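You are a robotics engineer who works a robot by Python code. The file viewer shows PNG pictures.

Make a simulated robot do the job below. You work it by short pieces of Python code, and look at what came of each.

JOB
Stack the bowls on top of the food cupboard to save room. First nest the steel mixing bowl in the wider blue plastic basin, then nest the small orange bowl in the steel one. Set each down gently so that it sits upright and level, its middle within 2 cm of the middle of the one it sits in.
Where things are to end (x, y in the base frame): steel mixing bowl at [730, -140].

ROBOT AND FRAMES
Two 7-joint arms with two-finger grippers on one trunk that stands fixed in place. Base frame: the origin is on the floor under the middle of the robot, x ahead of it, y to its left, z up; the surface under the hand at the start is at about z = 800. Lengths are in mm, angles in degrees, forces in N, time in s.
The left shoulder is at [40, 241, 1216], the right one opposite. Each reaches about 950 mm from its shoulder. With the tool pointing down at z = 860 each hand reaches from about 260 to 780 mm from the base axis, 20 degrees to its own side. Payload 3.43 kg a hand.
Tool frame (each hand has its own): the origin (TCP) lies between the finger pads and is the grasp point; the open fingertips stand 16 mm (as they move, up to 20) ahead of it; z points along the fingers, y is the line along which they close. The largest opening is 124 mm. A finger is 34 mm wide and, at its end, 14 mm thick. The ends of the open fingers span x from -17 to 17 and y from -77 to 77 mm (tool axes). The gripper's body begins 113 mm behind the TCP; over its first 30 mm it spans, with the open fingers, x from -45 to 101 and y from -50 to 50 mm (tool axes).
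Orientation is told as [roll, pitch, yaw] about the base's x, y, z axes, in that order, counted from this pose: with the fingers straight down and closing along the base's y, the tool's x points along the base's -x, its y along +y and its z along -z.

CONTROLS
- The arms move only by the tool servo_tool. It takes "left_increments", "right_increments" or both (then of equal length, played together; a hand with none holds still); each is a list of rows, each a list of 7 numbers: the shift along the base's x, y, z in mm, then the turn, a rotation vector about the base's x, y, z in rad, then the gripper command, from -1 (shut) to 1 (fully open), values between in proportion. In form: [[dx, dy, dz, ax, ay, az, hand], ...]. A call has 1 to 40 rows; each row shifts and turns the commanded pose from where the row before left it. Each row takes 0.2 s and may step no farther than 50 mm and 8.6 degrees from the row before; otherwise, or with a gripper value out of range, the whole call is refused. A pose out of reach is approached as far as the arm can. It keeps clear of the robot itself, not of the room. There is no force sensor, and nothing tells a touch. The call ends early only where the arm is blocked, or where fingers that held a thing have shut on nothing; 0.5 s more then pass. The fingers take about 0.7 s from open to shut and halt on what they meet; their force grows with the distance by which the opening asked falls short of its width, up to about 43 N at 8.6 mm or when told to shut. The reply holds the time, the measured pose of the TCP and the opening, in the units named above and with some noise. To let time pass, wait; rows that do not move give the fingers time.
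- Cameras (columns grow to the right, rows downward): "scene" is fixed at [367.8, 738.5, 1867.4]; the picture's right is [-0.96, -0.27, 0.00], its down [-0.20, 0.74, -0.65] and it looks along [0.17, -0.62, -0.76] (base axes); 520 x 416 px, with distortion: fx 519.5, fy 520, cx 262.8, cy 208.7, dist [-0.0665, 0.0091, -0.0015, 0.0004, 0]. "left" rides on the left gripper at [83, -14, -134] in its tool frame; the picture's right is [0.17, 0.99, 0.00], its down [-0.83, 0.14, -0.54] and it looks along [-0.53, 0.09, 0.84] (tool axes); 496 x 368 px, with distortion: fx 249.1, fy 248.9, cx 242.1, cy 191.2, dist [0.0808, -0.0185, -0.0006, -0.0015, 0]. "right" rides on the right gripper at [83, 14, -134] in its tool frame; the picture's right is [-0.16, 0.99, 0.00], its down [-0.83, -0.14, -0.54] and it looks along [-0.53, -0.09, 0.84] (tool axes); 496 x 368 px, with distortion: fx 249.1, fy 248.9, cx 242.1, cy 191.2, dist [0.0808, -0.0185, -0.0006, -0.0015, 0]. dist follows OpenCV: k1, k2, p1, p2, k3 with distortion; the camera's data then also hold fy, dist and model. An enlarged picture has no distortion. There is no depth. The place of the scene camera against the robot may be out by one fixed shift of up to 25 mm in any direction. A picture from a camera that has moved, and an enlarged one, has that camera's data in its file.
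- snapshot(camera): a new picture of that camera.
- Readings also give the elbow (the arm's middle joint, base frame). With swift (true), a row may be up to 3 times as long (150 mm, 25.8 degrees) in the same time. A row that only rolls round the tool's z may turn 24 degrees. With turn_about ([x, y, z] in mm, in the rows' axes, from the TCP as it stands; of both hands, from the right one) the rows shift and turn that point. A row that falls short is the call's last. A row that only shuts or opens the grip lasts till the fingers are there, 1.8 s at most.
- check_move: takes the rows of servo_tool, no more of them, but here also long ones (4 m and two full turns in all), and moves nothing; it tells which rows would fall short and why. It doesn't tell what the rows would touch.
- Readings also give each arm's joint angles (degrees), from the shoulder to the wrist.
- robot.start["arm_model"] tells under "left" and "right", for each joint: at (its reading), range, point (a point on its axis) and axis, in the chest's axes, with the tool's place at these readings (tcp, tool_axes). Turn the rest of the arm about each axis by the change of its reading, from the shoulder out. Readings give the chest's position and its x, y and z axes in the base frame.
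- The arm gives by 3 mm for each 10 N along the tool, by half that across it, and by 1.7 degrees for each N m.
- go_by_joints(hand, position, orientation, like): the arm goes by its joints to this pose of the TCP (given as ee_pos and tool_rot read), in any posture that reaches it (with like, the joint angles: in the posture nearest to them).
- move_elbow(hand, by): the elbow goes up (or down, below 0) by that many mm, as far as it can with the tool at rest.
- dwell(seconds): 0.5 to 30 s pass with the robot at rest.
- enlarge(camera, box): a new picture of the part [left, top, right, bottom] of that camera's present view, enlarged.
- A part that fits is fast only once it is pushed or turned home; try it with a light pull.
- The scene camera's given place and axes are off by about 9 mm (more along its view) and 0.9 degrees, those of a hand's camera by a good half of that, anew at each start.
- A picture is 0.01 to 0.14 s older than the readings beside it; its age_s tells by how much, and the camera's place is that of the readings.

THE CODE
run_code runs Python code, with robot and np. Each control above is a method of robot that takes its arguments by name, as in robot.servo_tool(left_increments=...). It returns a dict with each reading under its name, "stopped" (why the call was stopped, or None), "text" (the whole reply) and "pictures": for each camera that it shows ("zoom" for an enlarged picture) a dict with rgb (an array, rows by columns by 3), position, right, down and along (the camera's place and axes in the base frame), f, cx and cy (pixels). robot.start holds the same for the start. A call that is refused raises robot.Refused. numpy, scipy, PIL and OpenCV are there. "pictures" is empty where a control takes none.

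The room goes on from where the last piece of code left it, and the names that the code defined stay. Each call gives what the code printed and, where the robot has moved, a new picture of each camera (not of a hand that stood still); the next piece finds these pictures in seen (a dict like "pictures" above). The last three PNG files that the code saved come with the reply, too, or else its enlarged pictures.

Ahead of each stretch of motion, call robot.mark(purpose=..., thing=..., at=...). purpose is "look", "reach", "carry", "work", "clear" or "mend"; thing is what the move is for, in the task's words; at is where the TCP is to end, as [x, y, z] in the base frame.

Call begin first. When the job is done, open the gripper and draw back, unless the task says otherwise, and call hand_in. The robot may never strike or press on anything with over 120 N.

Request:
begin()

```text
The code runs in /workdir/runs/start0.
t: 0.0
left_ee_pos: [580.0, 302.8, 1052.2]
left_tool_rot: [0.0, 0.0, 9.2]
left_grip_width: 124.1
left_joint angles: [91.3, 47.2, -79.1, 87.3, 135.6, -127.3, 94.8]
left_elbow: [312.2, 490.2, 1228.4]
right_ee_pos: [579.0, -166.4, 1039.3]
right_tool_rot: [-0.1, 0.0, 9.0]
right_grip_width: 124.1
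right_joint angles: [98.6, 33.6, -91.9, 87.6, 134.6, -114.0, 82.6]
right_elbow: [360.2, -420.9, 1262.0]
chest position: [0.1, 0.1, 1215.9]
chest axes: [[1.0, 0.0, 0.0], [0.0, 1.0, 0.0], [0.0, 0.0, 1.0]]
at 0 s; pictures: scene, right, left
```

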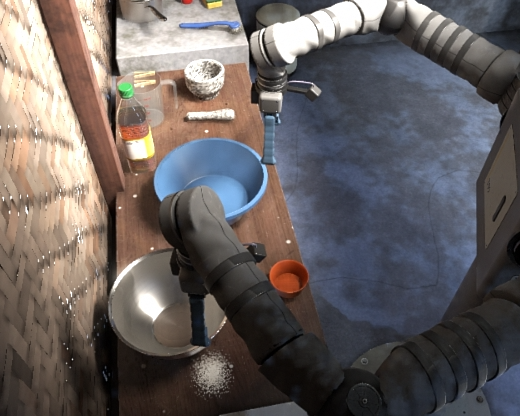

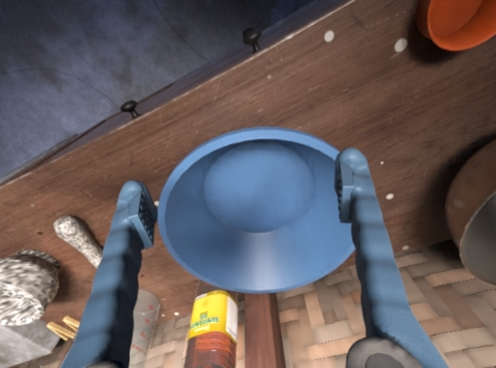

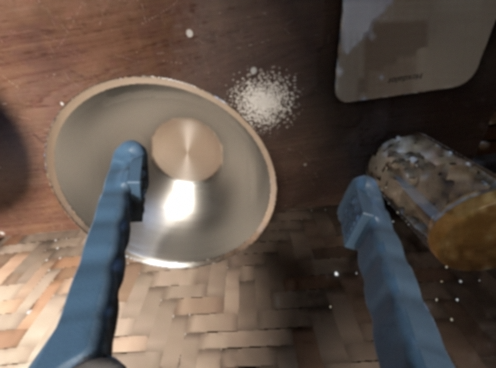

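```python
import json
from PIL import Image
s=robot.start
print(s.keys())
for k,v in s['pictures'].items():
    print(k,{a:(b if a!='rgb' else b.shape) for a,b in v.items()})
print(s['arm_model'])
for c in ['scene','left','right']:
    p=s['pictures'][c]
    im=Image.fromarray(p['rgb']); im.resize((im.width*2,im.height*2),Image.LANCZOS).save(f'{c}0.png')
```

```text
dict_keys(['stopped', 'text', 't', 'left_ee_pos', 'left_tool_rot', 'left_grip_width', 'left_joint angles', 'left_elbow', 'right_ee_pos', 'right_tool_rot', 'right_grip_width', 'right_joint angles', 'right_elbow', 'chest position', 'chest axes', 'pictures', 'arm_model'])
scene {'position': array([ 367.8,  738.5, 1867.4]), 'right': array([-0.9639, -0.2662,  0.    ]), 'down': array([-0.203 ,  0.7352, -0.6468]), 'along': array([ 0.1722, -0.6234, -0.7627]), 'f': 519.5, 'cx': 262.8, 'cy': 208.7, 'fy': 520.0, 'dist': array([-0.0665,  0.0091, -0.0015,  0.0004,  0.    ]), 'model': 'radial', 'age_s': 0.079, 'rgb': (416, 520, 3)}
right {'position': array([ 493.2, -167.1, 1172.6]), 'right': array([0.0074, 1.    , 0.    ]), 'down': array([ 0.8428, -0.0062,  0.5382]), 'along': array([ 0.5382, -0.004 , -0.8428]), 'f': 249.1, 'cx': 242.1, 'cy': 191.2, 'fy': 248.9, 'dist': array([ 0.0808, -0.0185, -0.0006, -0.0015,  0.    ]), 'model': 'radial', 'age_s': 0.041, 'rgb': (368, 496, 3)}
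left {'position': array([ 500.1,  275.8, 1183.8]), 'right': array([-3.215e-01,  9.470e-01, -5.000e-04]), 'down': array([0.7967, 0.2707, 0.5403]), 'along': array([ 0.5118,  0.1733, -0.8415]), 'f': 249.1, 'cx': 242.1, 'cy': 191.2, 'fy': 248.9, 'dist': array([ 0.0808, -0.0185, -0.0006, -0.0015,  0.    ]), 'model': 'radial', 'age_s': 0.046, 'rgb': (368, 496, 3)}
{'left': {'at': [91.29, 47.21, -79.14, 87.34, 135.64, -127.34, 94.77], 'range': [[-66.0, 170.0], [-23.0, 147.0], [-147.0, 147.0], [2.0, 144.0], [-164.0, 164.0], [-164.0, 164.0], [-172.0, 172.0]], 'point': [[40.0, 168.3, 0.0], [40.0, 241.2, 0.0], [114.6, 321.9, 1.7], [311.1, 489.2, 12.0], [410.8, 445.7, 34.0], [579.8, 302.6, 80.4], [579.8, 302.6, 25.4]], 'axis': [[0.0, -1.0, 0.0], [-0.0225, 0.0, 0.9997], [-0.6792, -0.7338, -0.0153], [0.1603, -0.128, -0.9787], [-0.7469, 0.6325, -0.2051], [-0.8635, -0.0669, 0.4998], [-0.0004, 0.0002, 1.0]], 'slides': [False, False, False, False, False, False, False], 'tcp': [579.9, 302.6, -164.6], 'tool_axes': [[-0.9871, -0.16, -0.0004], [-0.16, 0.9871, -0.0002], [0.0004, -0.0002, -1.0]]}, 'right': {'at': [98.59, 33.56, -91.89, 87.64, 134.6, -113.98, 82.6], 'range': [[-66.0, 170.0], [-23.0, 147.0], [-147.0, 147.0], [2.0, 144.0], [-164.0, 164.0], [-164.0, 164.0], [-172.0, 172.0]], 'point': [[40.0, -168.4, 0.0], [40.0, -241.3, 0.0], [130.5, -302.0, 13.7], [359.0, -417.7, 47.1], [446.3, -349.9, 56.8], [578.6, -166.7, 69.2], [578.6, -166.7, 14.2]], 'axis': [[0.0, -1.0, 0.0], [0.1493, 0.0, -0.9888], [0.824, -0.5528, 0.1244], [-0.1312, 0.0275, 0.991], [0.5847, 0.8094, 0.0549], [0.8658, 0.0264, -0.4997], [0.0005, 0.0001, -1.0]], 'slides': [False, False, False, False, False, False, False], 'tcp': [578.7, -166.7, -175.8], 'tool_axes': [[-0.9873, -0.1589, -0.0005], [-0.1589, 0.9873, 0.0], [0.0005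, 0.0001, -1.0]]}}
at 0 s; pictures: scene0.png, left0.png, right0.png
```

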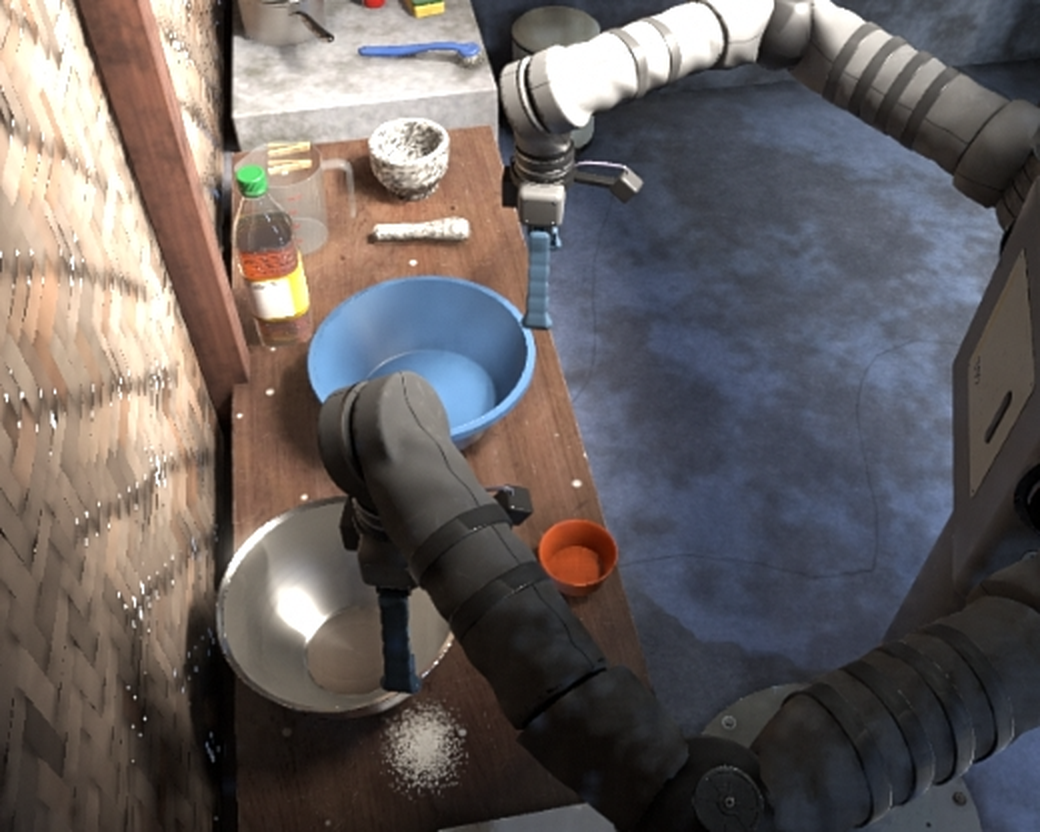

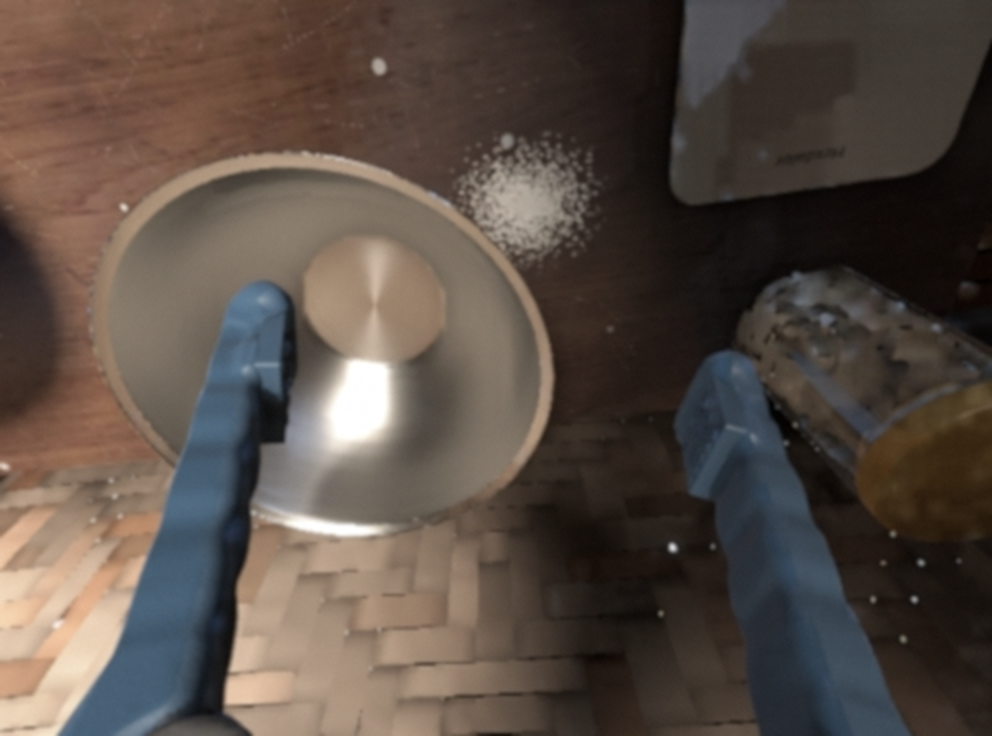

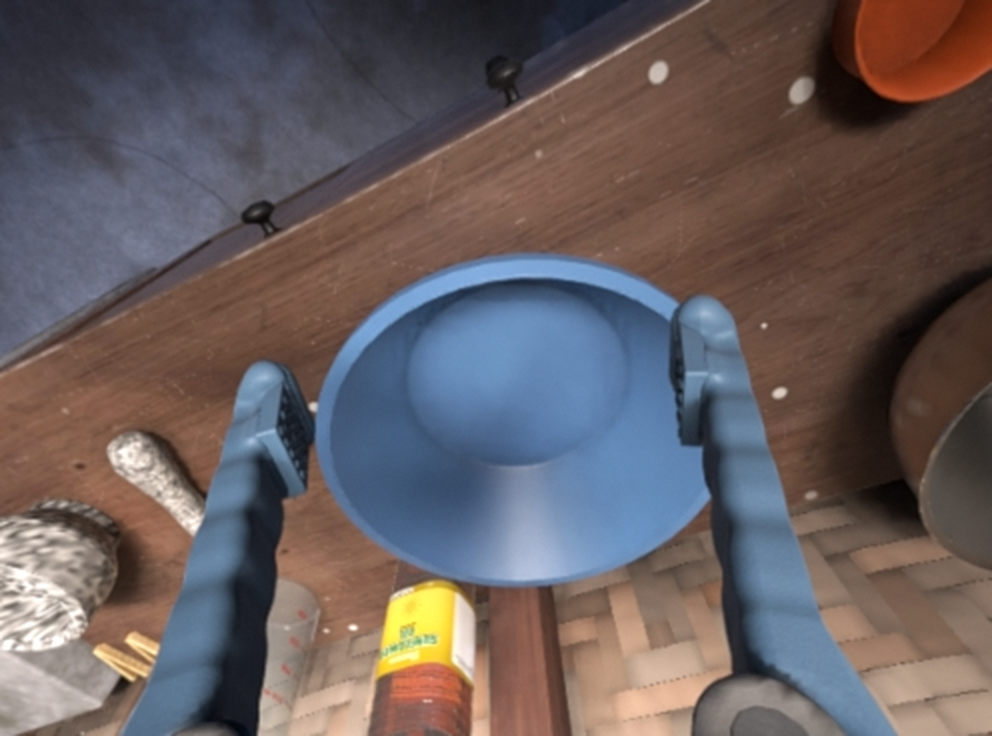

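```python
Z={}
def enl(name,cam,box):
    r=robot.enlarge(camera=cam,box=box)
    p=r['pictures']['zoom']; Z[name]=p
    Image.fromarray(p['rgb']).save(name+'.png')
    print(name,{a:(b if a!='rgb' else b.shape) for a,b in p.items()})
    return p
enl('s_basin','scene',[140,120,280,240]);
enl('s_steel','scene',[95,235,245,375]);
enl('s_or','scene',[255,245,325,315]);
```

```text
s_basin {'position': array([ 367.8,  738.5, 1867.4]), 'right': array([-0.9639, -0.2662,  0.    ]), 'down': array([-0.203 ,  0.7352, -0.6468]), 'along': array([ 0.1722, -0.6234, -0.7627]), 'f': 1800.0, 'cx': 443.9, 'cy': 308.2, 'age_s': 0.079, 'rgb': (417, 520, 3)}
s_steel {'position': array([ 367.8,  738.5, 1867.4]), 'right': array([-0.9639, -0.2662,  0.    ]), 'down': array([-0.203 ,  0.7352, -0.6468]), 'along': array([ 0.1722, -0.6234, -0.7627]), 'f': 1520.3, 'cx': 535.4, 'cy': -77.0, 'age_s': 0.079, 'rgb': (417, 520, 3)}
s_or {'position': array([ 367.8,  738.5, 1867.4]), 'right': array([-0.9639, -0.2662,  0.    ]), 'down': array([-0.203 ,  0.7352, -0.6468]), 'along': array([ 0.1722, -0.6234, -0.7627]), 'f': 3078.4, 'cx': 98.1, 'cy': -215.2, 'age_s': 0.079, 'rgb': (417, 520, 3)}
at 0 s; pictures: s_basin.png, s_steel.png, s_or.png
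```

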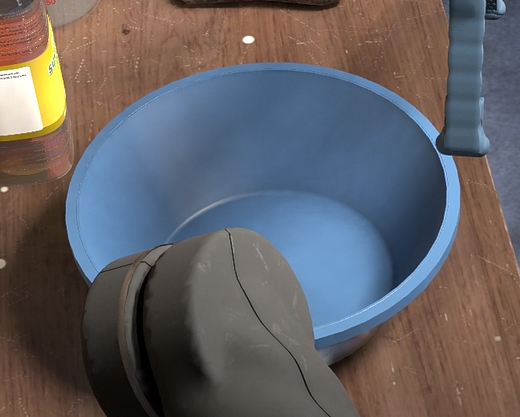

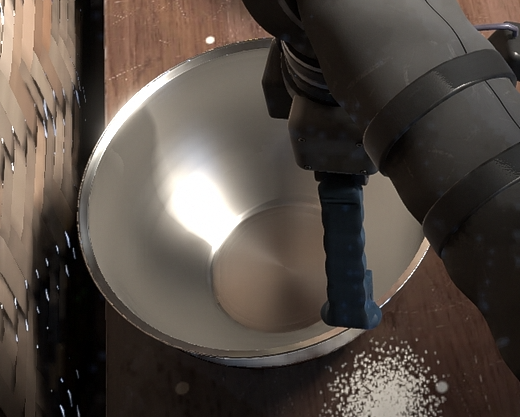

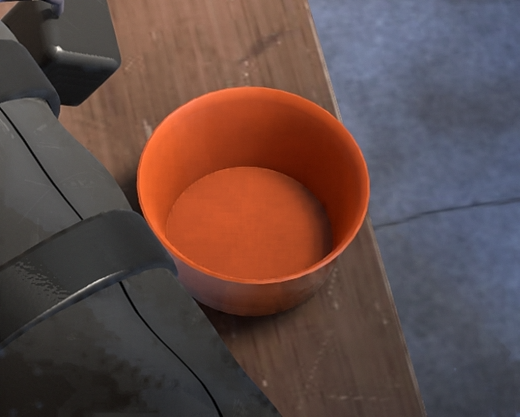

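```python
enl('r_basin','right',[145,110,375,305]);
enl('l_steel','left',[30,60,295,285]);
enl('r_or','right',[385,0,496,80]);
```

```text
r_basin {'position': array([ 493.2, -167.1, 1172.6]), 'right': array([0.0074, 1.    , 0.    ]), 'down': array([ 0.8428, -0.0062,  0.5382]), 'along': array([ 0.5382, -0.004 , -0.8428]), 'f': 476.4, 'cx': 214.7, 'cy': 154.0, 'age_s': 0.041, 'rgb': (369, 496, 3)}
l_steel {'position': array([ 500.1,  275.8, 1183.8]), 'right': array([-3.215e-01,  9.470e-01, -5.000e-04]), 'down': array([0.7967, 0.2707, 0.5403]), 'along': array([ 0.5118,  0.1733, -0.8415]), 'f': 415.8, 'cx': 372.6, 'cy': 214.0, 'age_s': 0.046, 'rgb': (369, 496, 3)}
r_or {'position': array([ 493.2, -167.1, 1172.6]), 'right': array([0.0074, 1.    , 0.    ]), 'down': array([ 0.8428, -0.0062,  0.5382]), 'along': array([ 0.5382, -0.004 , -0.8428]), 'f': 1192.0, 'cx': -649.4, 'cy': 868.6, 'age_s': 0.041, 'rgb': (369, 496, 3)}
at 0 s; pictures: r_basin.png, l_steel.png, r_or.png
```

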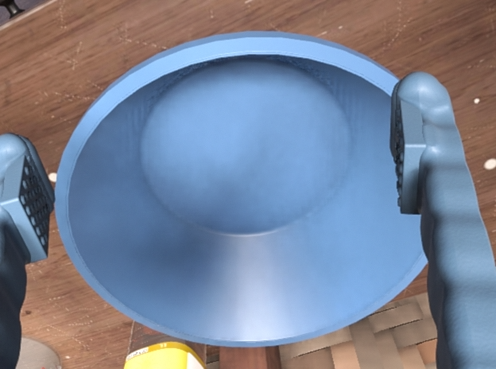

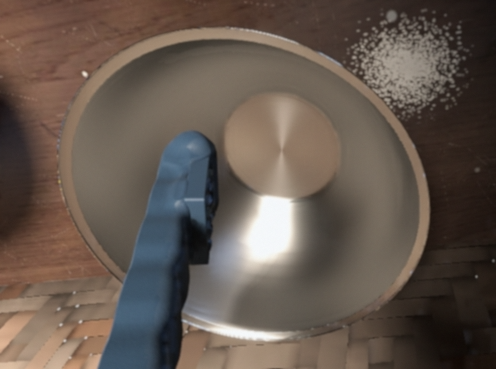

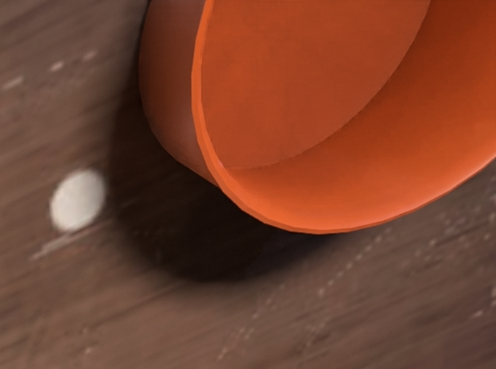

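```python
import cv2
from scipy.optimize import least_squares
from scipy.spatial.transform import Rotation as Rot
S0=robot.start['pictures']
def Rc(p): return np.array([p['right'],p['down'],p['along']])
def ray(p,uv):
    uv=np.atleast_2d(np.array(uv,float))
    if 'dist' in p:
        K=np.array([[p['f'],0,p['cx']],[0,p['fy'],p['cy']],[0,0,1]])
        n=cv2.undistortPoints(uv.reshape(-1,1,2),K,np.array(p['dist'])).reshape(-1,2)
    else:
        n=(uv-[p['cx'],p['cy']])/p['f']
    d=np.c_[n,np.ones(len(n))]@Rc(p)
    return d/np.linalg.norm(d,axis=1)[:,None]
def onz(p,uv,z):
    d=ray(p,uv); o=np.array(p['position']); return o+d*((z-o[2])/d[:,2])[:,None]
def proj(p,X):
    X=np.atleast_2d(np.array(X,float)); c=(X-p['position'])@Rc(p).T
    n=c[:,:2]/c[:,2:]
    if 'dist' in p:
        k1,k2,p1,p2,k3=p['dist']; x,y=n.T; r2=x*x+y*y; g=1+k1*r2+k2*r2*r2
        xd=x*g+2*p1*x*y+p2*(r2+2*x*x); yd=y*g+p1*(r2+2*y*y)+2*p2*x*y
        return np.c_[p['f']*xd+p['cx'],p['fy']*yd+p['cy']]
    return n*p['f']+[p['cx'],p['cy']]
def tri(obs):
    A=np.zeros((3,3));b=np.zeros(3)
    for p,uv in obs:
        d=ray(p,uv)[0];M=np.eye(3)-np.outer(d,d);A+=M;b+=M@p['position']
    X=np.linalg.solve(A,b)
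    return X,[np.linalg.norm(np.cross(X-p['position'],ray(p,uv)[0])) for p,uv in obs]
def circ2(P):
    A=np.c_[2*P[:,0],2*P[:,1],np.ones(len(P))];b=(P[:,:2]**2).sum(1)
    x=np.linalg.lstsq(A,b,rcond=None)[0];r=np.sqrt(x[2]+x[0]**2+x[1]**2)
    return x[0],x[1],r,np.std(np.hypot(P[:,0]-x[0],P[:,1]-x[1]))
np.set_printoptions(precision=1,suppress=True)
pts={
's_basin':[(66,210),(80,163),(110,122),(160,88),(220,67),(270,63),(330,69),(390,95),(430,127),(461,195),(452,243),(420,291),(370,326),(325,343),(75,255)],
'r_basin':[(56,200),(66,150),(100,97),(150,58),(200,38),(255,31),(310,37),(360,54),(395,77),(420,270),(380,309),(330,333),(260,346),(190,341),(130,316),(85,279),(63,240)],
's_steel':[(78,215),(86,167),(110,121),(150,82),(200,54),(260,38),(90,272),(125,320),(180,349),(240,358),(300,349),(400,287),(425,252)],
'l_steel':[(58,160),(66,112),(95,70),(150,38),(220,27),(280,37),(340,64),(400,118),(427,175),(430,220),(410,277),(360,319),(280,340),(220,335),(110,270),(73,220)],
's_or':[(137,185),(148,143),(185,104),(250,86),(310,100),(352,135),(370,185),(358,229),(315,269),(255,283),(200,269),(160,236)],
'r_or':[(205,0),(194,50),(191,100),(198,145),(220,190),(260,220),(320,234),(380,224),(440,196),(495,158)]}
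for k,v in pts.items():
    print(k)
    for z in ([840,850,860,870] if 'or' in k else [880,890,900,910,920,930]):
        print('  ',z,np.array(circ2(onz(Z[k],v,z))))
for a,b in [((576.5/2,483/2),(658/2,72/2)),((412.5/2,262/2),(313/2,407/2)),((269/2,392/2),(810/2,496/2)),((304/2,497/2),(779/2,393/2))]:
    print(tri([(S0['scene'],a),(S0['right'],b)]), onz(S0['scene'],a,800),onz(S0['right'],b,800))
for a,b in [((304/2,497/2),(123/2,207/2)),((462/2,732/2),(507/2,141/2))]:
    print(tri([(S0['scene'],a),(S0['left'],b)]), onz(S0['scene'],a,800),onz(S0['left'],b,800))
```

```text
s_basin
   880 [ 751.8 -138.2  150.3    1.9]
   890 [ 747.9 -129.4  148.7    1.8]
   900 [ 744.  -120.5  147.2    1.8]
   910 [ 740.1 -111.6  145.7    1.8]
   920 [ 736.2 -102.7  144.2    1.8]
   930 [732.3 -93.8 142.7   1.8]
r_basin
   880 [ 747.5 -138.2  157.1    1.2]
   890 [ 738.8 -139.1  151.8    1.2]
   900 [ 730.1 -140.1  146.4    1.1]
   910 [ 721.4 -141.1  141.     1.1]
   920 [ 712.7 -142.1  135.6    1. ]
   930 [ 704.  -143.1  130.3    1. ]
s_steel
   880 [718.2 231.6 135.3   0.4]
   890 [714.6 236.7 133.9   0.4]
   900 [711.1 241.9 132.5   0.4]
   910 [707.5 247.  131.1   0.4]
   920 [704.  252.1 129.8   0.4]
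   930 [700.4 257.3 128.4   0.4]
l_steel
   880 [724.7 239.7 156.3   1. ]
   890 [717.3 240.9 151.1   0.9]
   900 [709.9 242.  146.    0.9]
   910 [702.5 243.2 140.8   0.9]
   920 [695.1 244.4 135.7   0.8]
   930 [687.7 245.6 130.5   0.8]
s_or
   840 [485.8  80.3  45.6   0.3]
   850 [484.7  86.7  45.2   0.3]
   860 [483.5  93.1  44.7   0.3]
   870 [482.4  99.5  44.3   0.3]
r_or
   840 [475.1  72.3  46.2   0.1]
   850 [475.7  65.1  44.8   0.1]
   860 [476.2  57.9  43.4   0.1]
   870 [476.7  50.7  42.    0.1]
(array([511.2, -54.8, 787.7]), [np.float64(7.263795663850371), np.float64(7.263795663850342)]) [[516.8 -45.3 800. ]] [[503.6 -59.3 800. ]]
(array([ 815.9, -352.4,  794. ]), [np.float64(47.14489584433285), np.float64(47.14489584433298)]) [[ 861.1 -390.6  800. ]] [[ 756.5 -324.2  800. ]]
(array([820. ,  60.4, 933. ]), [np.float64(61.92758126468588), np.float64(61.92758126468548)]) [[962.7 -83.7 800. ]] [[869.  157.3 800. ]]
(array([792.8,  93.5, 807.4]), [np.float64(45.053378493096545), np.float64(45.053378493096425)]) [[844.7  68.6 800. ]] [[744.2  90.4 800. ]]
(array([1216.8, -536.6, -212.6]), [np.float64(73.96767338196408), np.float64(73.96767338196423)]) [[844.7  68.6 800. ]] [[674.9  60.2 800. ]]
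(array([550.2, 308.3, 790.6]), [np.float64(8.009533190922449), np.float64(8.009533190922292)]) [[556.6 312.8 800. ]] [[541.3 306.3 800. ]]
at 0 s; pictures: none, as the robot has not moved
```

```python
sp={'right':[(658,72),(801,90),(779,393),(764,326),(810,496),(313,407),(353,628),(539,154)],
'scene':[(576.5,483),(412.5,262),(269,392),(304,497),(241,415),(272,348),(462,732),(286,732),(327,822)],
'left':[(379,66),(507,141),(123,207),(610,329),(3,469)]}
for k,v in sp.items():
    print(k); print(np.c_[v,onz(S0[k],(np.array(v)+.5)/2-.5,800)])
enl('s_mid','scene',[100,160,330,345]);
enl('r_right','right',[330,110,496,300]);
enl('l_all','left',[0,0,330,250]);
```

```text
right
[[ 658.    72.   503.4  -59.6  800. ]
 [ 801.    90.   515.6   30.6  800. ]
 [ 779.   393.   743.7   89.8  800. ]
 [ 764.   326.   678.1   58.1  800. ]
 [ 810.   496.   868.3  156.6  800. ]
 [ 313.   407.   756.  -324.6  800. ]
 [ 353.   628.  1094.8 -336.3  800. ]
 [ 539.   154.   547.4 -130.6  800. ]]
scene
[[ 576.5  483.   517.6  -45.9  800. ]
 [ 412.5  262.   862.2 -391.5  800. ]
 [ 269.   392.   963.7  -84.4  800. ]
 [ 304.   497.   845.6   68.1  800. ]
 [ 241.   415.   983.1  -35.7  800. ]
 [ 272.   348.   995.2 -163.3  800. ]
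 [ 462.   732.   557.3  312.4  800. ]
 [ 286.   732.   740.6  364.4  800. ]
 [ 327.   822.   661.   443.   800. ]]
left
[[379.   66.  528.4 214.5 800. ]
 [507.  141.  541.1 305.9 800. ]
 [123.  207.  674.7  59.9 800. ]
 [610.  329.  647.5 438.4 800. ]
 [  3.  469.  977.4 -53.9 800. ]]
s_mid {'position': array([ 367.8,  738.5, 1867.4]), 'right': array([-1. , -0.3,  0. ]), 'down': array([-0.2,  0.7, -0.6]), 'along': array([ 0.2, -0.6, -0.8]), 'f': 1159.7, 'cx': 368.5, 'cy': 109.1, 'age_s': 0.079, 'rgb': (417, 520, 3)}
r_right {'position': array([ 493.2, -167.1, 1172.6]), 'right': array([0., 1., 0.]), 'down': array([ 0.8, -0. ,  0.5]), 'along': array([ 0.5, -0. , -0.8]), 'f': 492.3, 'cx': 5.0, 'cy': 157.8, 'age_s': 0.041, 'rgb': (369, 496, 3)}
l_all {'position': array([ 500.1,  275.8, 1183.8]), 'right': array([-0.3,  0.9, -0. ]), 'down': array([0.8, 0.3, 0.5]), 'along': array([ 0.5,  0.2, -0.8]), 'f': 380.8, 'cx': 355.9, 'cy': 279.8, 'age_s': 0.046, 'rgb': (369, 496, 3)}
at 0 s; pictures: s_mid.png, r_right.png, l_all.png
```

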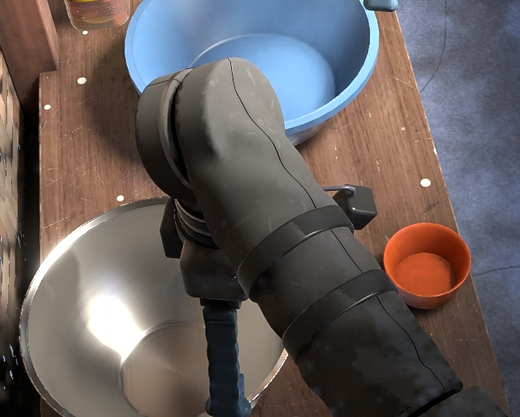

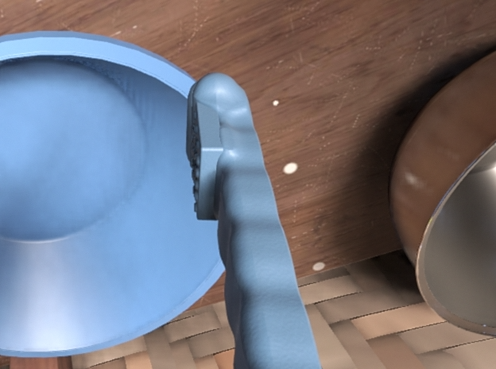

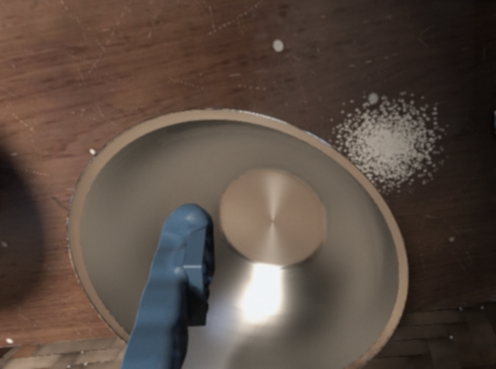

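```python
enl('r_steel','right',[430,125,496,300]);
enl('l_steel_rim','left',[40,65,200,185]);
enl('s_steel_rim','scene',[100,300,190,372]);
```

```text
r_steel {'position': array([ 493.2, -167.1, 1172.6]), 'right': array([0., 1., 0.]), 'down': array([ 0.8, -0. ,  0.5]), 'along': array([ 0.5, -0. , -0.8]), 'f': 547.1, 'cx': -49.7, 'cy': 139.6, 'age_s': 0.041, 'rgb': (369, 496, 3)}
l_steel_rim {'position': array([ 500.1,  275.8, 1183.8]), 'right': array([-0.3,  0.9, -0. ]), 'down': array([0.8, 0.3, 0.5]), 'along': array([ 0.5,  0.2, -0.8]), 'f': 780.7, 'cx': 615.2, 'cy': 387.2, 'age_s': 0.046, 'rgb': (369, 496, 3)}
s_steel_rim {'position': array([ 367.8,  738.5, 1867.4]), 'right': array([-1. , -0.3,  0. ]), 'down': array([-0.2,  0.7, -0.6]), 'along': array([ 0.2, -0.6, -0.8]), 'f': 2928.9, 'cx': 931.8, 'cy': -516.9, 'age_s': 0.079, 'rgb': (417, 520, 3)}
at 0 s; pictures: r_steel.png, l_steel_rim.png, s_steel_rim.png
```

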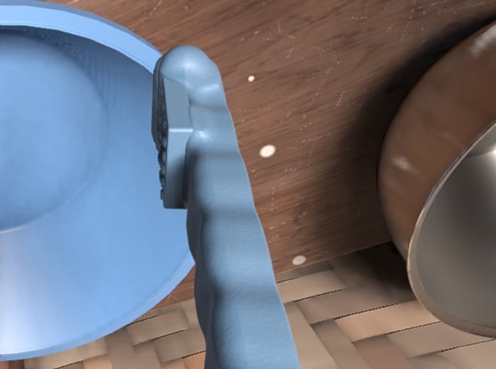

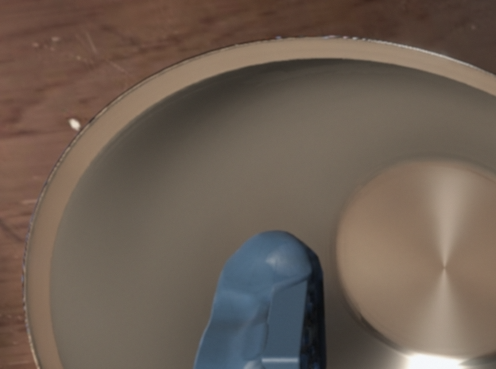

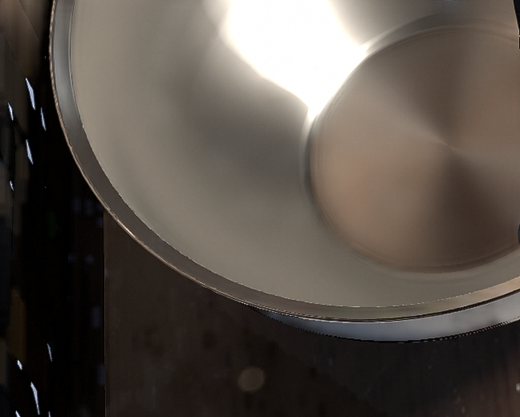

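```python
np.set_printoptions(precision=2,suppress=True)
pts['r_steel']=[(494,124),(460,157),(430,198),(413,235),(407,268),(416,298),(440,319),(470,332),(494,337)]
pts['l_steel_bot']=[(224,140),(235,108),(275,91),(315,105),(340,150),(330,183),(290,200),(250,188),(230,165)]
pts['s_steel_bot']=[(213,265),(225,230),(260,208),(300,204),(220,300),(245,324),(280,332),(315,326)]
pts['r_basin_bot']=[(141,150),(152,104),(200,66),(250,58),(300,71),(338,108),(351,150),(335,197),(295,226),(250,235),(200,226),(160,196)]
pts['s_basin_bot']=[(175,232),(200,211),(250,193),(290,190),(340,203),(380,235),(393,275)]
pts['s_or_bot']=[(167,225),(180,195),(210,174),(250,166),(290,176),(320,202),(331,235)]
pts['r_or_bot']=[(430,3),(405,60),(365,108),(320,142),(270,163),(230,169)]
def adj(p,c):
    q=dict(p);R=Rot.from_rotvec(np.radians(c[3:6])).as_matrix()
    q['position']=p['position']+c[:3]
    for k in ['right','down','along']:q[k]=R@p[k]
    return q
h=lambda a:(np.array(a)+.5)/2-.5
spots=[[('r',h((658,72))),('s',h((576.5,483)))],[('r',h((764,326))),('l',h((123,207)))],[('l',h((507,141))),('s',h((462,732)))],[('l',h((610,329))),('s',h((327,822)))]]
names={'s':'scene','r':'right','l':'left'}
def unpack(x):
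    return {'s':x[0:6],'r':x[6:12],'l':x[12:18]},{'basin':x[18:24],'steel':x[24:30],'or':x[30:36]},x[36]
def res(x):
    C,B,zt=unpack(x);r=[]
    r+=list(C['s'][:3]/14)+list(C['s'][3:]/0.6)
    for k in 'rl': r+=list(C[k][:3]/3)+list(C[k][3:]/0.35)
    r.append((zt-800)/4)
    for k,v in pts.items():
        cam,ob=k.split('_')[:2];bot=k.endswith('bot');b=B[ob]
        p=adj(Z[cam+'_'+ob],C[cam])
        P=onz(p,v,b[4] if bot else b[2])
        r+=list((np.hypot(P[:,0]-b[0],P[:,1]-b[1])-(b[5] if bot else b[3]))/(3 if (bot and ob=='basin') else 1.0))
    for s_ in spots:
        a,b=[onz(adj(S0[names[c]],C[c]),uv,zt)[0] for c,uv in s_]
        r+=list((a-b)[:2]/1.5)
    for ob in B: r.append((B[ob][4]-zt-4)/3)
    return np.array(r)
x0=np.r_[np.zeros(18),730,-140,900,146,803,90,690,245,925,130,803,55,475,68,848,45,803,38,800]
o=least_squares(res,x0);C,B,zt=unpack(o.x);print(C,B,zt,o.cost,len(o.fun))
sd=np.sqrt(np.diag(np.linalg.inv(o.jac.T@o.jac)));print(unpack(sd))
```

```text
{'s': array([-1.84, -7.8 , 14.3 ,  0.2 ,  0.63, -0.32]), 'r': array([-2.3 ,  1.86,  3.26,  0.29,  0.22,  0.42]), 'l': array([ 2.39, -1.5 , -5.38,  0.09, -0.07, -0.09])} {'basin': array([ 729.3 , -134.35,  898.99,  147.9 ,  805.68,   96.35]), 'steel': array([688.94, 244.58, 926.62, 129.64, 804.57,  56.09]), 'or': array([469.48,  73.74, 847.63,  45.89, 808.34,  33.55])} 802.6179479239504 64.40779923830357 171
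({'s': array([4.84, 5.76, 6.2 , 0.16, 0.18, 0.24]), 'r': array([2.38, 2.67, 2.07, 0.17, 0.18, 0.24]), 'l': array([2.34, 2.57, 2.07, 0.2 , 0.22, 0.26])}, {'basin': array([3.  , 2.85, 2.59, 1.08, 3.32, 1.12]), 'steel': array([2.76, 2.69, 2.35, 0.94, 3.05, 0.48]), 'or': array([2.33, 2.41, 2.69, 0.4 , 3.06, 0.62])}, np.float64(2.883722783090612))
at 0 s; pictures: none, as the robot has not moved
```

```python
enl('r_f1','right',[95,170,185,270]);
enl('r_f2','right',[310,140,400,240]);
enl('s_grip','scene',[235,55,335,170]);
```

```text
r_f1 {'position': array([ 493.2, -167.1, 1172.6]), 'right': array([0.01, 1.  , 0.  ]), 'down': array([ 0.84, -0.01,  0.54]), 'along': array([ 0.54, -0.  , -0.84]), 'f': 927.5, 'cx': 619.4, 'cy': 78.4, 'age_s': 0.041, 'rgb': (369, 496, 3)}
r_f2 {'position': array([ 493.2, -167.1, 1172.6]), 'right': array([0.01, 1.  , 0.  ]), 'down': array([ 0.84, -0.01,  0.54]), 'along': array([ 0.54, -0.  , -0.84]), 'f': 925.3, 'cx': -163.2, 'cy': 188.6, 'age_s': 0.041, 'rgb': (369, 496, 3)}
s_grip {'position': array([ 367.8,  738.5, 1867.4]), 'right': array([-0.96, -0.27,  0.  ]), 'down': array([-0.2 ,  0.74, -0.65]), 'along': array([ 0.17, -0.62, -0.76]), 'f': 1872.9, 'cx': 179.4, 'cy': 556.5, 'age_s': 0.079, 'rgb': (417, 520, 3)}
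at 0 s; pictures: r_f1.png, r_f2.png, s_grip.png
```

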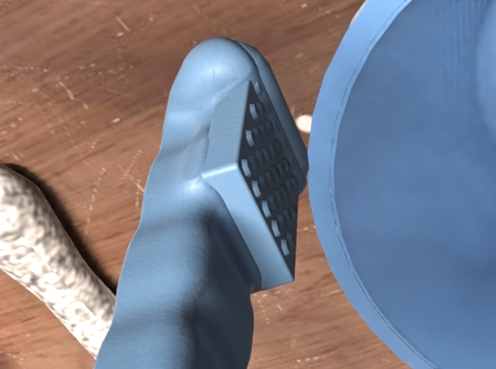

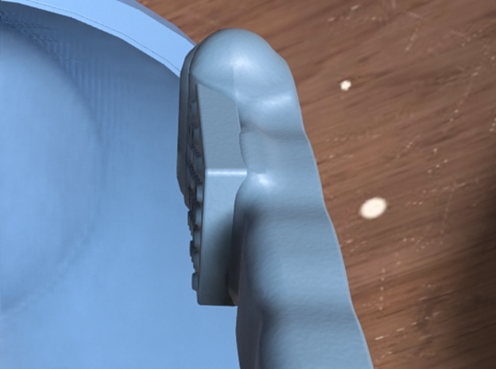

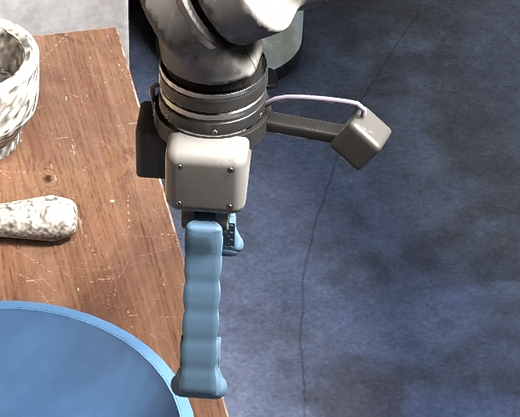

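```python
R0=np.diag([-1.,1,-1])
def toolR(rpy): return Rot.from_euler('xyz',rpy,degrees=True).as_matrix()@R0
def rpy_of(R): return Rot.from_matrix(R@R0.T).as_euler('xyz',degrees=True)
st=robot.start
Rr=toolR(st['right_tool_rot']);tr=np.array(st['right_ee_pos'])
def ontool(p,uv,ax,val,R,t):
    o=R.T@(p['position']-t);d=ray(p,uv)@R
    return o+d*((val-o[ax])/d[:,ax])[:,None]
print(ontool(Z['r_f1'],[(238,165),(295,281),(250,80),(245,45)],1,-63,Rr,tr))
print(ontool(Z['r_f1'],[(238,165),(202,175),(160,150)],0,13,Rr,tr))
print(ontool(Z['r_f2'],[(205,171),(198,304),(196,82),(190,52)],1,63,Rr,tr))
print(ontool(Z['r_f2'],[(205,171),(246,172)],0,13,Rr,tr))
# steel silhouette -> profile
sil=[(494,38),(460,53),(425,77),(400,110),(384,145),(377,180),(381,215),(392,243),(405,260)]
p=adj(Z['r_steel'],C['r']);b=B['steel']
from scipy.interpolate import splprep,splev
tck,u=splprep(np.array(sil).T,s=2);sl=np.array(splev(np.linspace(0,1,100),tck)).T
p2=adj(Z['s_steel_rim'],C['s'])
for z in range(805,931,10):
    P=onz(p,sl,z);r=np.hypot(P[:,0]-b[0],P[:,1]-b[1]);P2=onz(p2,[(260,310),(300,329),(350,340),(400,342),(450,339),(515,325)],z)
    print(z,round(r.min(),1),r.argmin(),np.hypot(P2[:,0]-b[0],P2[:,1]-b[1]))
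P=onz(p2,[(70,30),(85,130),(130,205),(200,267),(300,303),(400,305),(500,284)],b[2]);print(np.hypot(P[:,0]-b[0],P[:,1]-b[1]))
P=onz(adj(Z['l_steel_rim'],C['l']),[(50,270),(70,200),(130,125),(230,72),(330,59),(440,75)],b[2]);print(np.hypot(P[:,0]-b[0],P[:,1]-b[1]))
b=B['basin'];P=onz(adj(Z['s_basin'],C['s']),[(77,210),(448,190),(270,70),(340,320)],b[2]);print(np.hypot(P[:,0]-b[0],P[:,1]-b[1]))
ps=adj(S0['scene'],C['s'])
print('back edge',onz(ps,h([(233,420),(235,800)]),802),'front',onz(ps,h([(490,128),(655,690)]),802),'bottle',onz(ps,h([(283,325)]),802),'post',onz(ps,h([(249,380),(232,385)]),802))
```

```text
[[  3.99 -63.   -14.78]
 [-22.22 -63.   -14.69]
 [ 11.35 -63.    -0.73]
 [ 16.43 -63.     2.45]]
[[ 13.   -54.59 -27.99]
 [ 13.   -59.52 -29.25]
 [ 13.   -69.42 -21.18]]
[[-10.13  63.     6.22]
 [-40.65  63.     5.94]
 [  4.2   63.    12.91]
 [  8.27  63.    16.64]]
[[ 13.    50.7  -27.76]
 [ 13.    55.49 -29.31]]
805 50.9 3 [96.23 92.5  88.08 84.64 83.5  84.52]
815 58.7 0 [98.12 95.24 91.64 88.82 88.05 89.13]
825 67.4 0 [100.22  98.14  95.31  93.04  92.6   93.75]
835 76.9 0 [102.53 101.2   99.07  97.31  97.17  98.36]
845 86.8 0 [105.03 104.4  102.93 101.62 101.74 102.98]
855 97.0 0 [107.71 107.73 106.85 105.97 106.32 107.6 ]
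865 107.5 0 [110.55 111.18 110.85 110.34 110.91 112.22]
875 115.0 83 [113.55 114.73 114.91 114.75 115.5  116.85]
885 117.7 94 [116.69 118.38 119.02 119.17 120.1  121.47]
895 118.5 99 [119.95 122.12 123.18 123.62 124.71 126.1 ]
905 120.9 99 [123.34 125.94 127.38 128.09 129.32 130.72]
915 125.1 99 [126.84 129.83 131.63 132.57 133.93 135.35]
925 130.9 99 [130.43 133.79 135.91 137.07 138.55 139.98]
[123.02 123.37 123.6  125.23 125.42 124.4  124.5 ]
[122.11 122.07 122.02 122.58 122.75 123.11]
[139.06 138.07 140.25 133.44]
back edge [[973.37 -34.15 802.  ]
 [749.08 440.28 802.  ]] front [[ 828.43 -775.15  802.  ]
 [ 349.22  199.72  802.  ]] bottle [[ 981.33 -220.1   802.  ]] post [[ 983.36 -107.    802.  ]
 [1002.36  -91.97  802.  ]]
at 0 s; pictures: none, as the robot has not moved
```

```python
from scipy.interpolate import PchipInterpolator
cmd={s_:[np.array(st[s_+'_ee_pos'],float),toolR(st[s_+'_tool_rot']),124.] for s_ in ['left','right']}
G=lambda w: float(np.clip(2*w/124-1,-1,1))
def rimR(yaw,tilt): # closing axis radial, top of tool leaning to +y (tool) side by tilt
    return (Rot.from_euler('z',yaw,degrees=True)*Rot.from_euler('x',-tilt,degrees=True)).as_matrix()@R0
def path(start,wps,n,ease=True):
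    W=[start]+list(wps)
    P=np.array([w[0] for w in W],float);Rs=W[0][1]
    V=np.array([Rot.from_matrix(w[1]@Rs.T).as_rotvec() for w in W]);Gw=np.array([w[2] for w in W],float)
    d=np.r_[0,np.cumsum(np.maximum(np.linalg.norm(np.diff(P,axis=0),axis=1),150*np.linalg.norm(np.diff(V,axis=0),axis=1))+1e-3)]
    f=PchipInterpolator(d/d[-1],np.c_[P,V,Gw]);t=np.linspace(0,1,n+1)
    s_=(1-np.cos(np.pi*t))/2 if ease else t
    Q=f(s_);rows=[]
    for a,b in zip(Q[:-1],Q[1:]):
        rv=(Rot.from_rotvec(b[3:6])*Rot.from_rotvec(a[3:6]).inv()).as_rotvec()
        rows.append([float(x) for x in np.r_[b[:3]-a[:3],rv,G(b[6])]])
    return rows
def show(r):
    print('stopped',r['stopped'],'t',r['t'])
    for s_ in ['left','right']:
        print(s_,r[s_+'_ee_pos'],r[s_+'_tool_rot'],r[s_+'_grip_width'],'| cmd',cmd[s_][0],rpy_of(cmd[s_][1]),'| j',r[s_+'_joint angles'],'elbow',r[s_+'_elbow'])
def go(n,left=None,right=None,ease=True):
    global last
    kw={}
    for s_,w in (('left',left),('right',right)):
        if w: kw[s_+'_increments']=path(cmd[s_],w,n,ease)
    r=robot.servo_tool(**kw)
    for s_,w in (('left',left),('right',right)):
        if w: cmd[s_]=[np.array(w[-1][0],float),w[-1][1],w[-1][2]]
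    last=r;show(r);return r
def chk(left=None,right=None):
    kw={}
    for s_,w in (('left',left),('right',right)):
        if w:
            W=[cmd[s_]]+list(w)
            kw[s_+'_increments']=[[float(x) for x in np.r_[np.array(b[0])-a[0],Rot.from_matrix(b[1]@a[1].T).as_rotvec(),G(b[2])]] for a,b in zip(W[:-1],W[1:])]
    print(robot.check_move(**kw)['text'])
yaw=40;u=np.array([-np.sin(np.radians(yaw)),np.cos(np.radians(yaw)),0])
Rg=rimR(yaw,16);print(Rg,rpy_of(Rg))
g=np.array([689,244.5,913])+123*u
pre=g-60*Rg[:,2]
pl=np.array([730,-138,916])+123*u
Rw=toolR([0,0,35]);pw=[470,-240,1050]
chk(left=[(pre,Rg,50),(g,Rg,50),(g+[0,0,125],Rg,0),(pl+[0,0,125],Rg,0),(pl,Rg,0)],right=[(pw,Rw,124)]*5)
for pit in (0,-5,-8):
    Ro=toolR([0,pit,35]);Rp=toolR([0,pit,10])
    chk(right=[(pw,Rw,124),([470,73,900],Ro,124),([470,73,840],Ro,124),([480,60,1000],Ro,124),([730,-140,1000],Rp,124),([730,-140,843],Rp,124)])
```

```text
[[-0.77 -0.62  0.18]
 [-0.64  0.74 -0.21]
 [ 0.   -0.28 -0.96]] [-16.   0.  40.]
every row is in reach
right hand would fall short: row 6 (row 6: the arm is stretched; short by 21.0 mm and 0.0 degrees; no clear posture reaches the last pose from here; it does with the tool turned by [3.0, -15.0, 0.0] degrees about the base axes)
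every row is in reach
every row is in reach
at 0 s; pictures: scene
```

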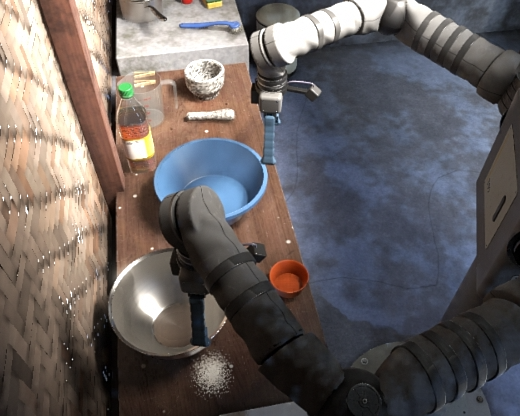

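```python
robot.mark(purpose='reach',thing='steel mixing bowl',at=[float(x) for x in g])
r=go(8,left=[(pre,Rg,50)],right=[(pw,Rw,124)])
```

```text
stopped None t 2.3
left [598.8, 351.2, 969.0] [-16.1, 0.1, 39.9] 49.7 | cmd [599.31 351.39 970.68] [-16.   0.  40.] | j [76.0, 58.5, -71.6, 89.3, 118.1, -97.6, 98.8] elbow [251.0, 536.8, 1172.6]
right [469.9, -242.1, 1052.2] [-0.1, 0.0, 35.1] 124.1 | cmd [ 470. -240. 1050.] [ 0.  0. 35.] | j [99.4, 53.0, -88.3, 113.3, 139.0, -118.5, 65.9] elbow [282.5, -514.4, 1254.8]
at 2 s; pictures: scene, right, left
```

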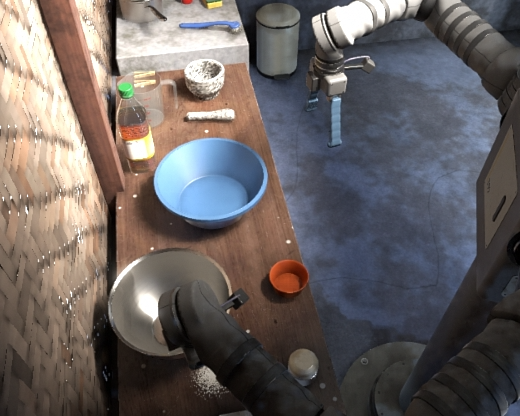

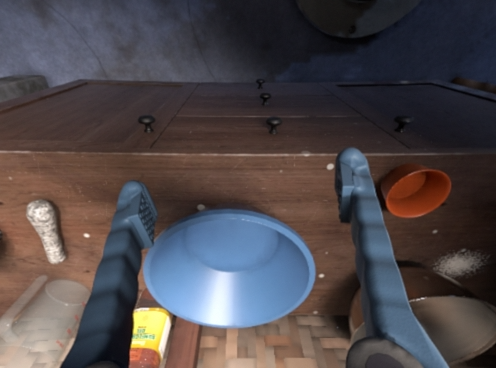

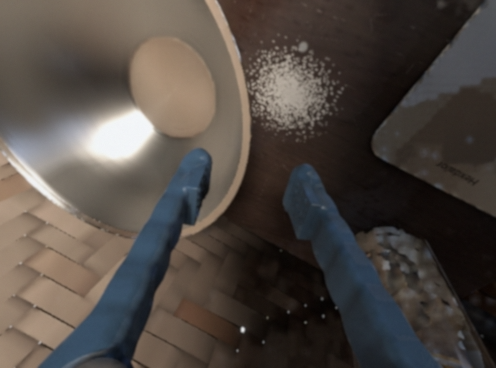

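```python
S1=dict(seen);st1=last
def ring(c,r,R=np.eye(3),n=72):
    a=np.linspace(0,2*np.pi,n,endpoint=False);return np.array(c)+np.c_[r*np.cos(a),r*np.sin(a),0*a]@R.T
def over(p,Xs,name,sc=2):
    im=cv2.resize(p['rgb'],None,fx=sc,fy=sc,interpolation=cv2.INTER_CUBIC)
    for X in Xs:
        X=np.atleast_2d(X);c=(X-p['position'])@Rc(p).T
        ok=(c[:,2]>10)&(np.hypot(c[:,0],c[:,1])<1.5*c[:,2])
        for q in proj(p,X)[ok]:
            cv2.circle(im,(int(round((q[0]+.5)*sc-.5)),int(round((q[1]+.5)*sc-.5))),1,(0,255,0),-1)
    Image.fromarray(im).save(name)
def rings(B): return [ring(b[:3],b[3]) for b in B.values()]+[ring([b[0],b[1],b[4]],b[5],n=36) for b in B.values()]
over(S1['left'],rings(B),'a.png');over(S1['right'],rings(B),'b.png');over(adj(S1['scene'],C['s']),rings(B),'c.png')
```

```text
at 2 s; pictures: a.png, b.png, c.png
```

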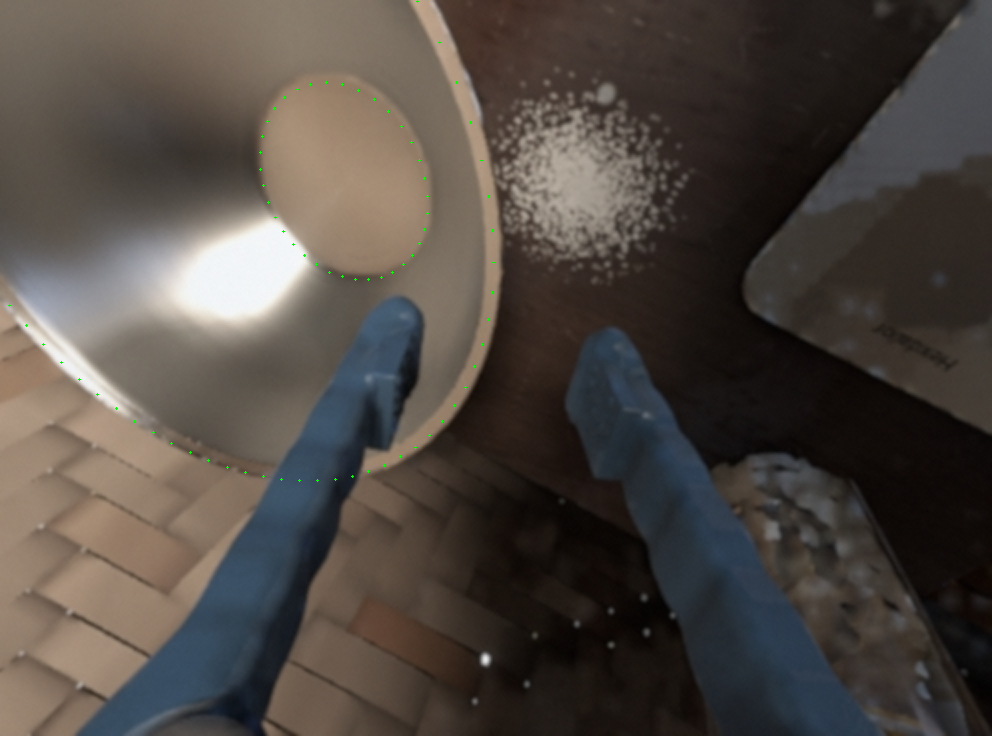

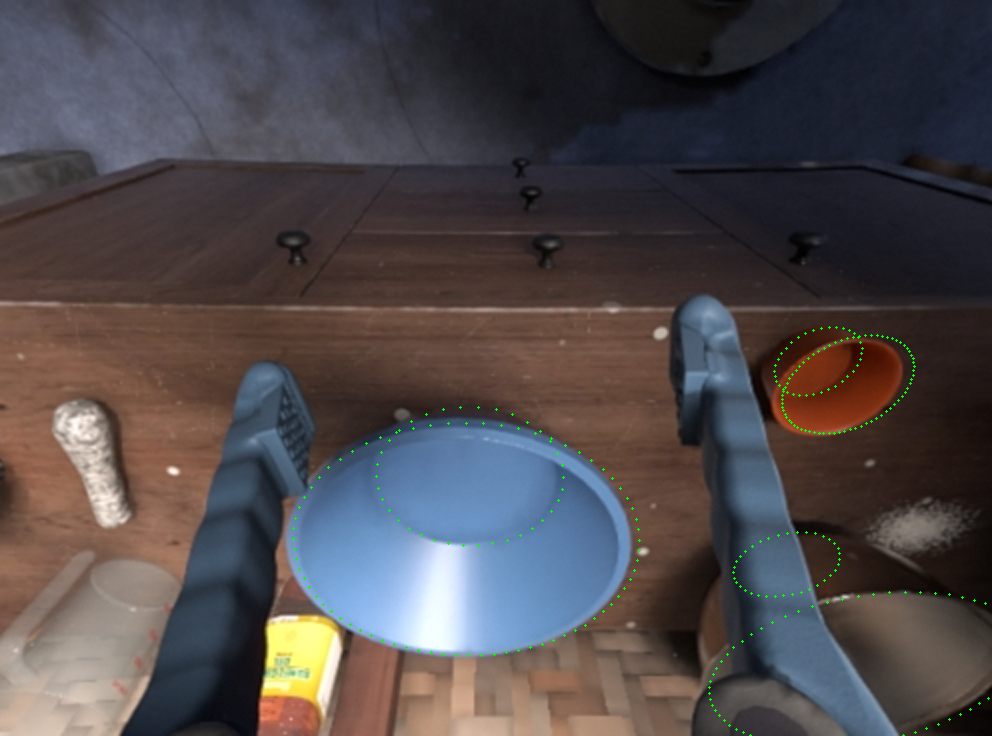

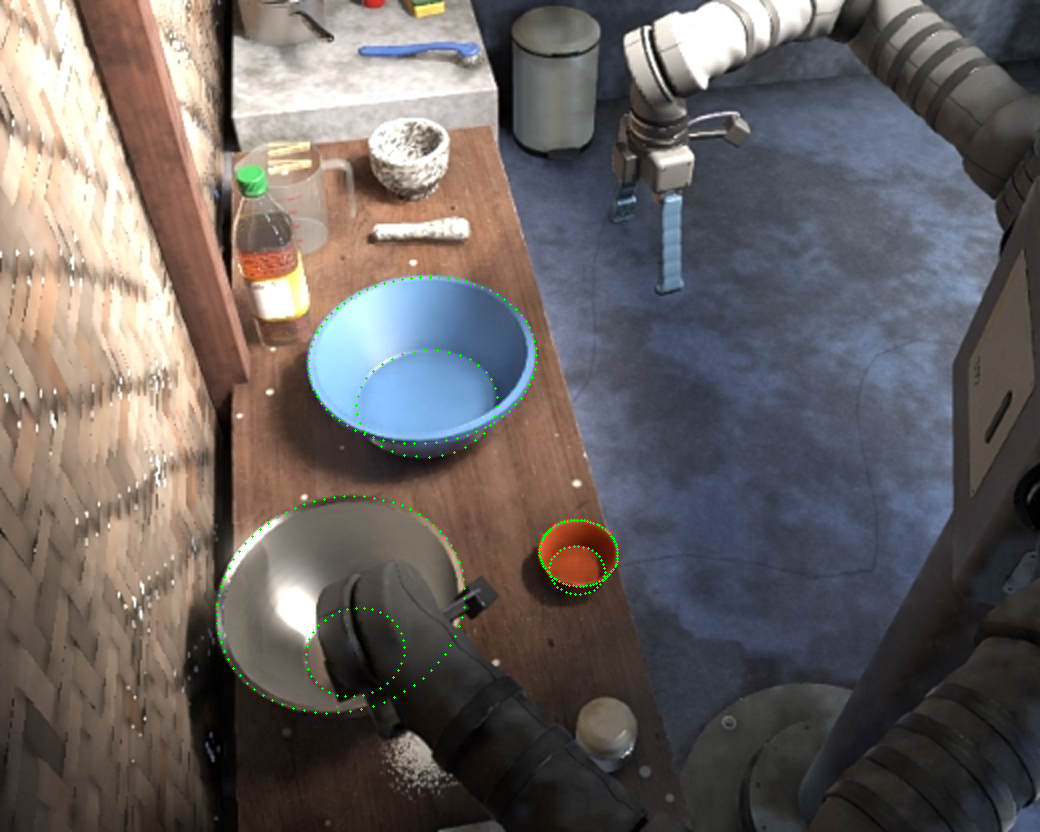

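```python
enl('r1_basin','right',[135,195,325,335]);
enl('r1_or','right',[370,150,460,225]);
enl('l1_steel','left',[0,0,330,250]);
```

```text
r1_basin {'position': array([ 392.7, -278.5, 1187.2]), 'right': array([-0.43,  0.9 ,  0.  ]), 'down': array([0.76, 0.36, 0.54]), 'along': array([ 0.49,  0.23, -0.84]), 'f': 658.1, 'cx': 278.4, 'cy': -6.5, 'age_s': 0.036, 'rgb': (369, 496, 3)}
r1_or {'position': array([ 392.7, -278.5, 1187.2]), 'right': array([-0.43,  0.9 ,  0.  ]), 'down': array([0.76, 0.36, 0.54]), 'along': array([ 0.49,  0.23, -0.84]), 'f': 1247.5, 'cx': -589.3, 'cy': 202.0, 'age_s': 0.036, 'rgb': (369, 496, 3)}
l1_steel {'position': array([ 520.5,  317.5, 1101.7]), 'right': array([-0.74,  0.62, -0.27]), 'down': array([0.46, 0.75, 0.48]), 'along': array([ 0.5 ,  0.23, -0.84]), 'f': 380.8, 'cx': 355.9, 'cy': 279.8, 'age_s': 0.04, 'rgb': (369, 496, 3)}
at 2 s; pictures: r1_basin.png, r1_or.png, l1_steel.png
```

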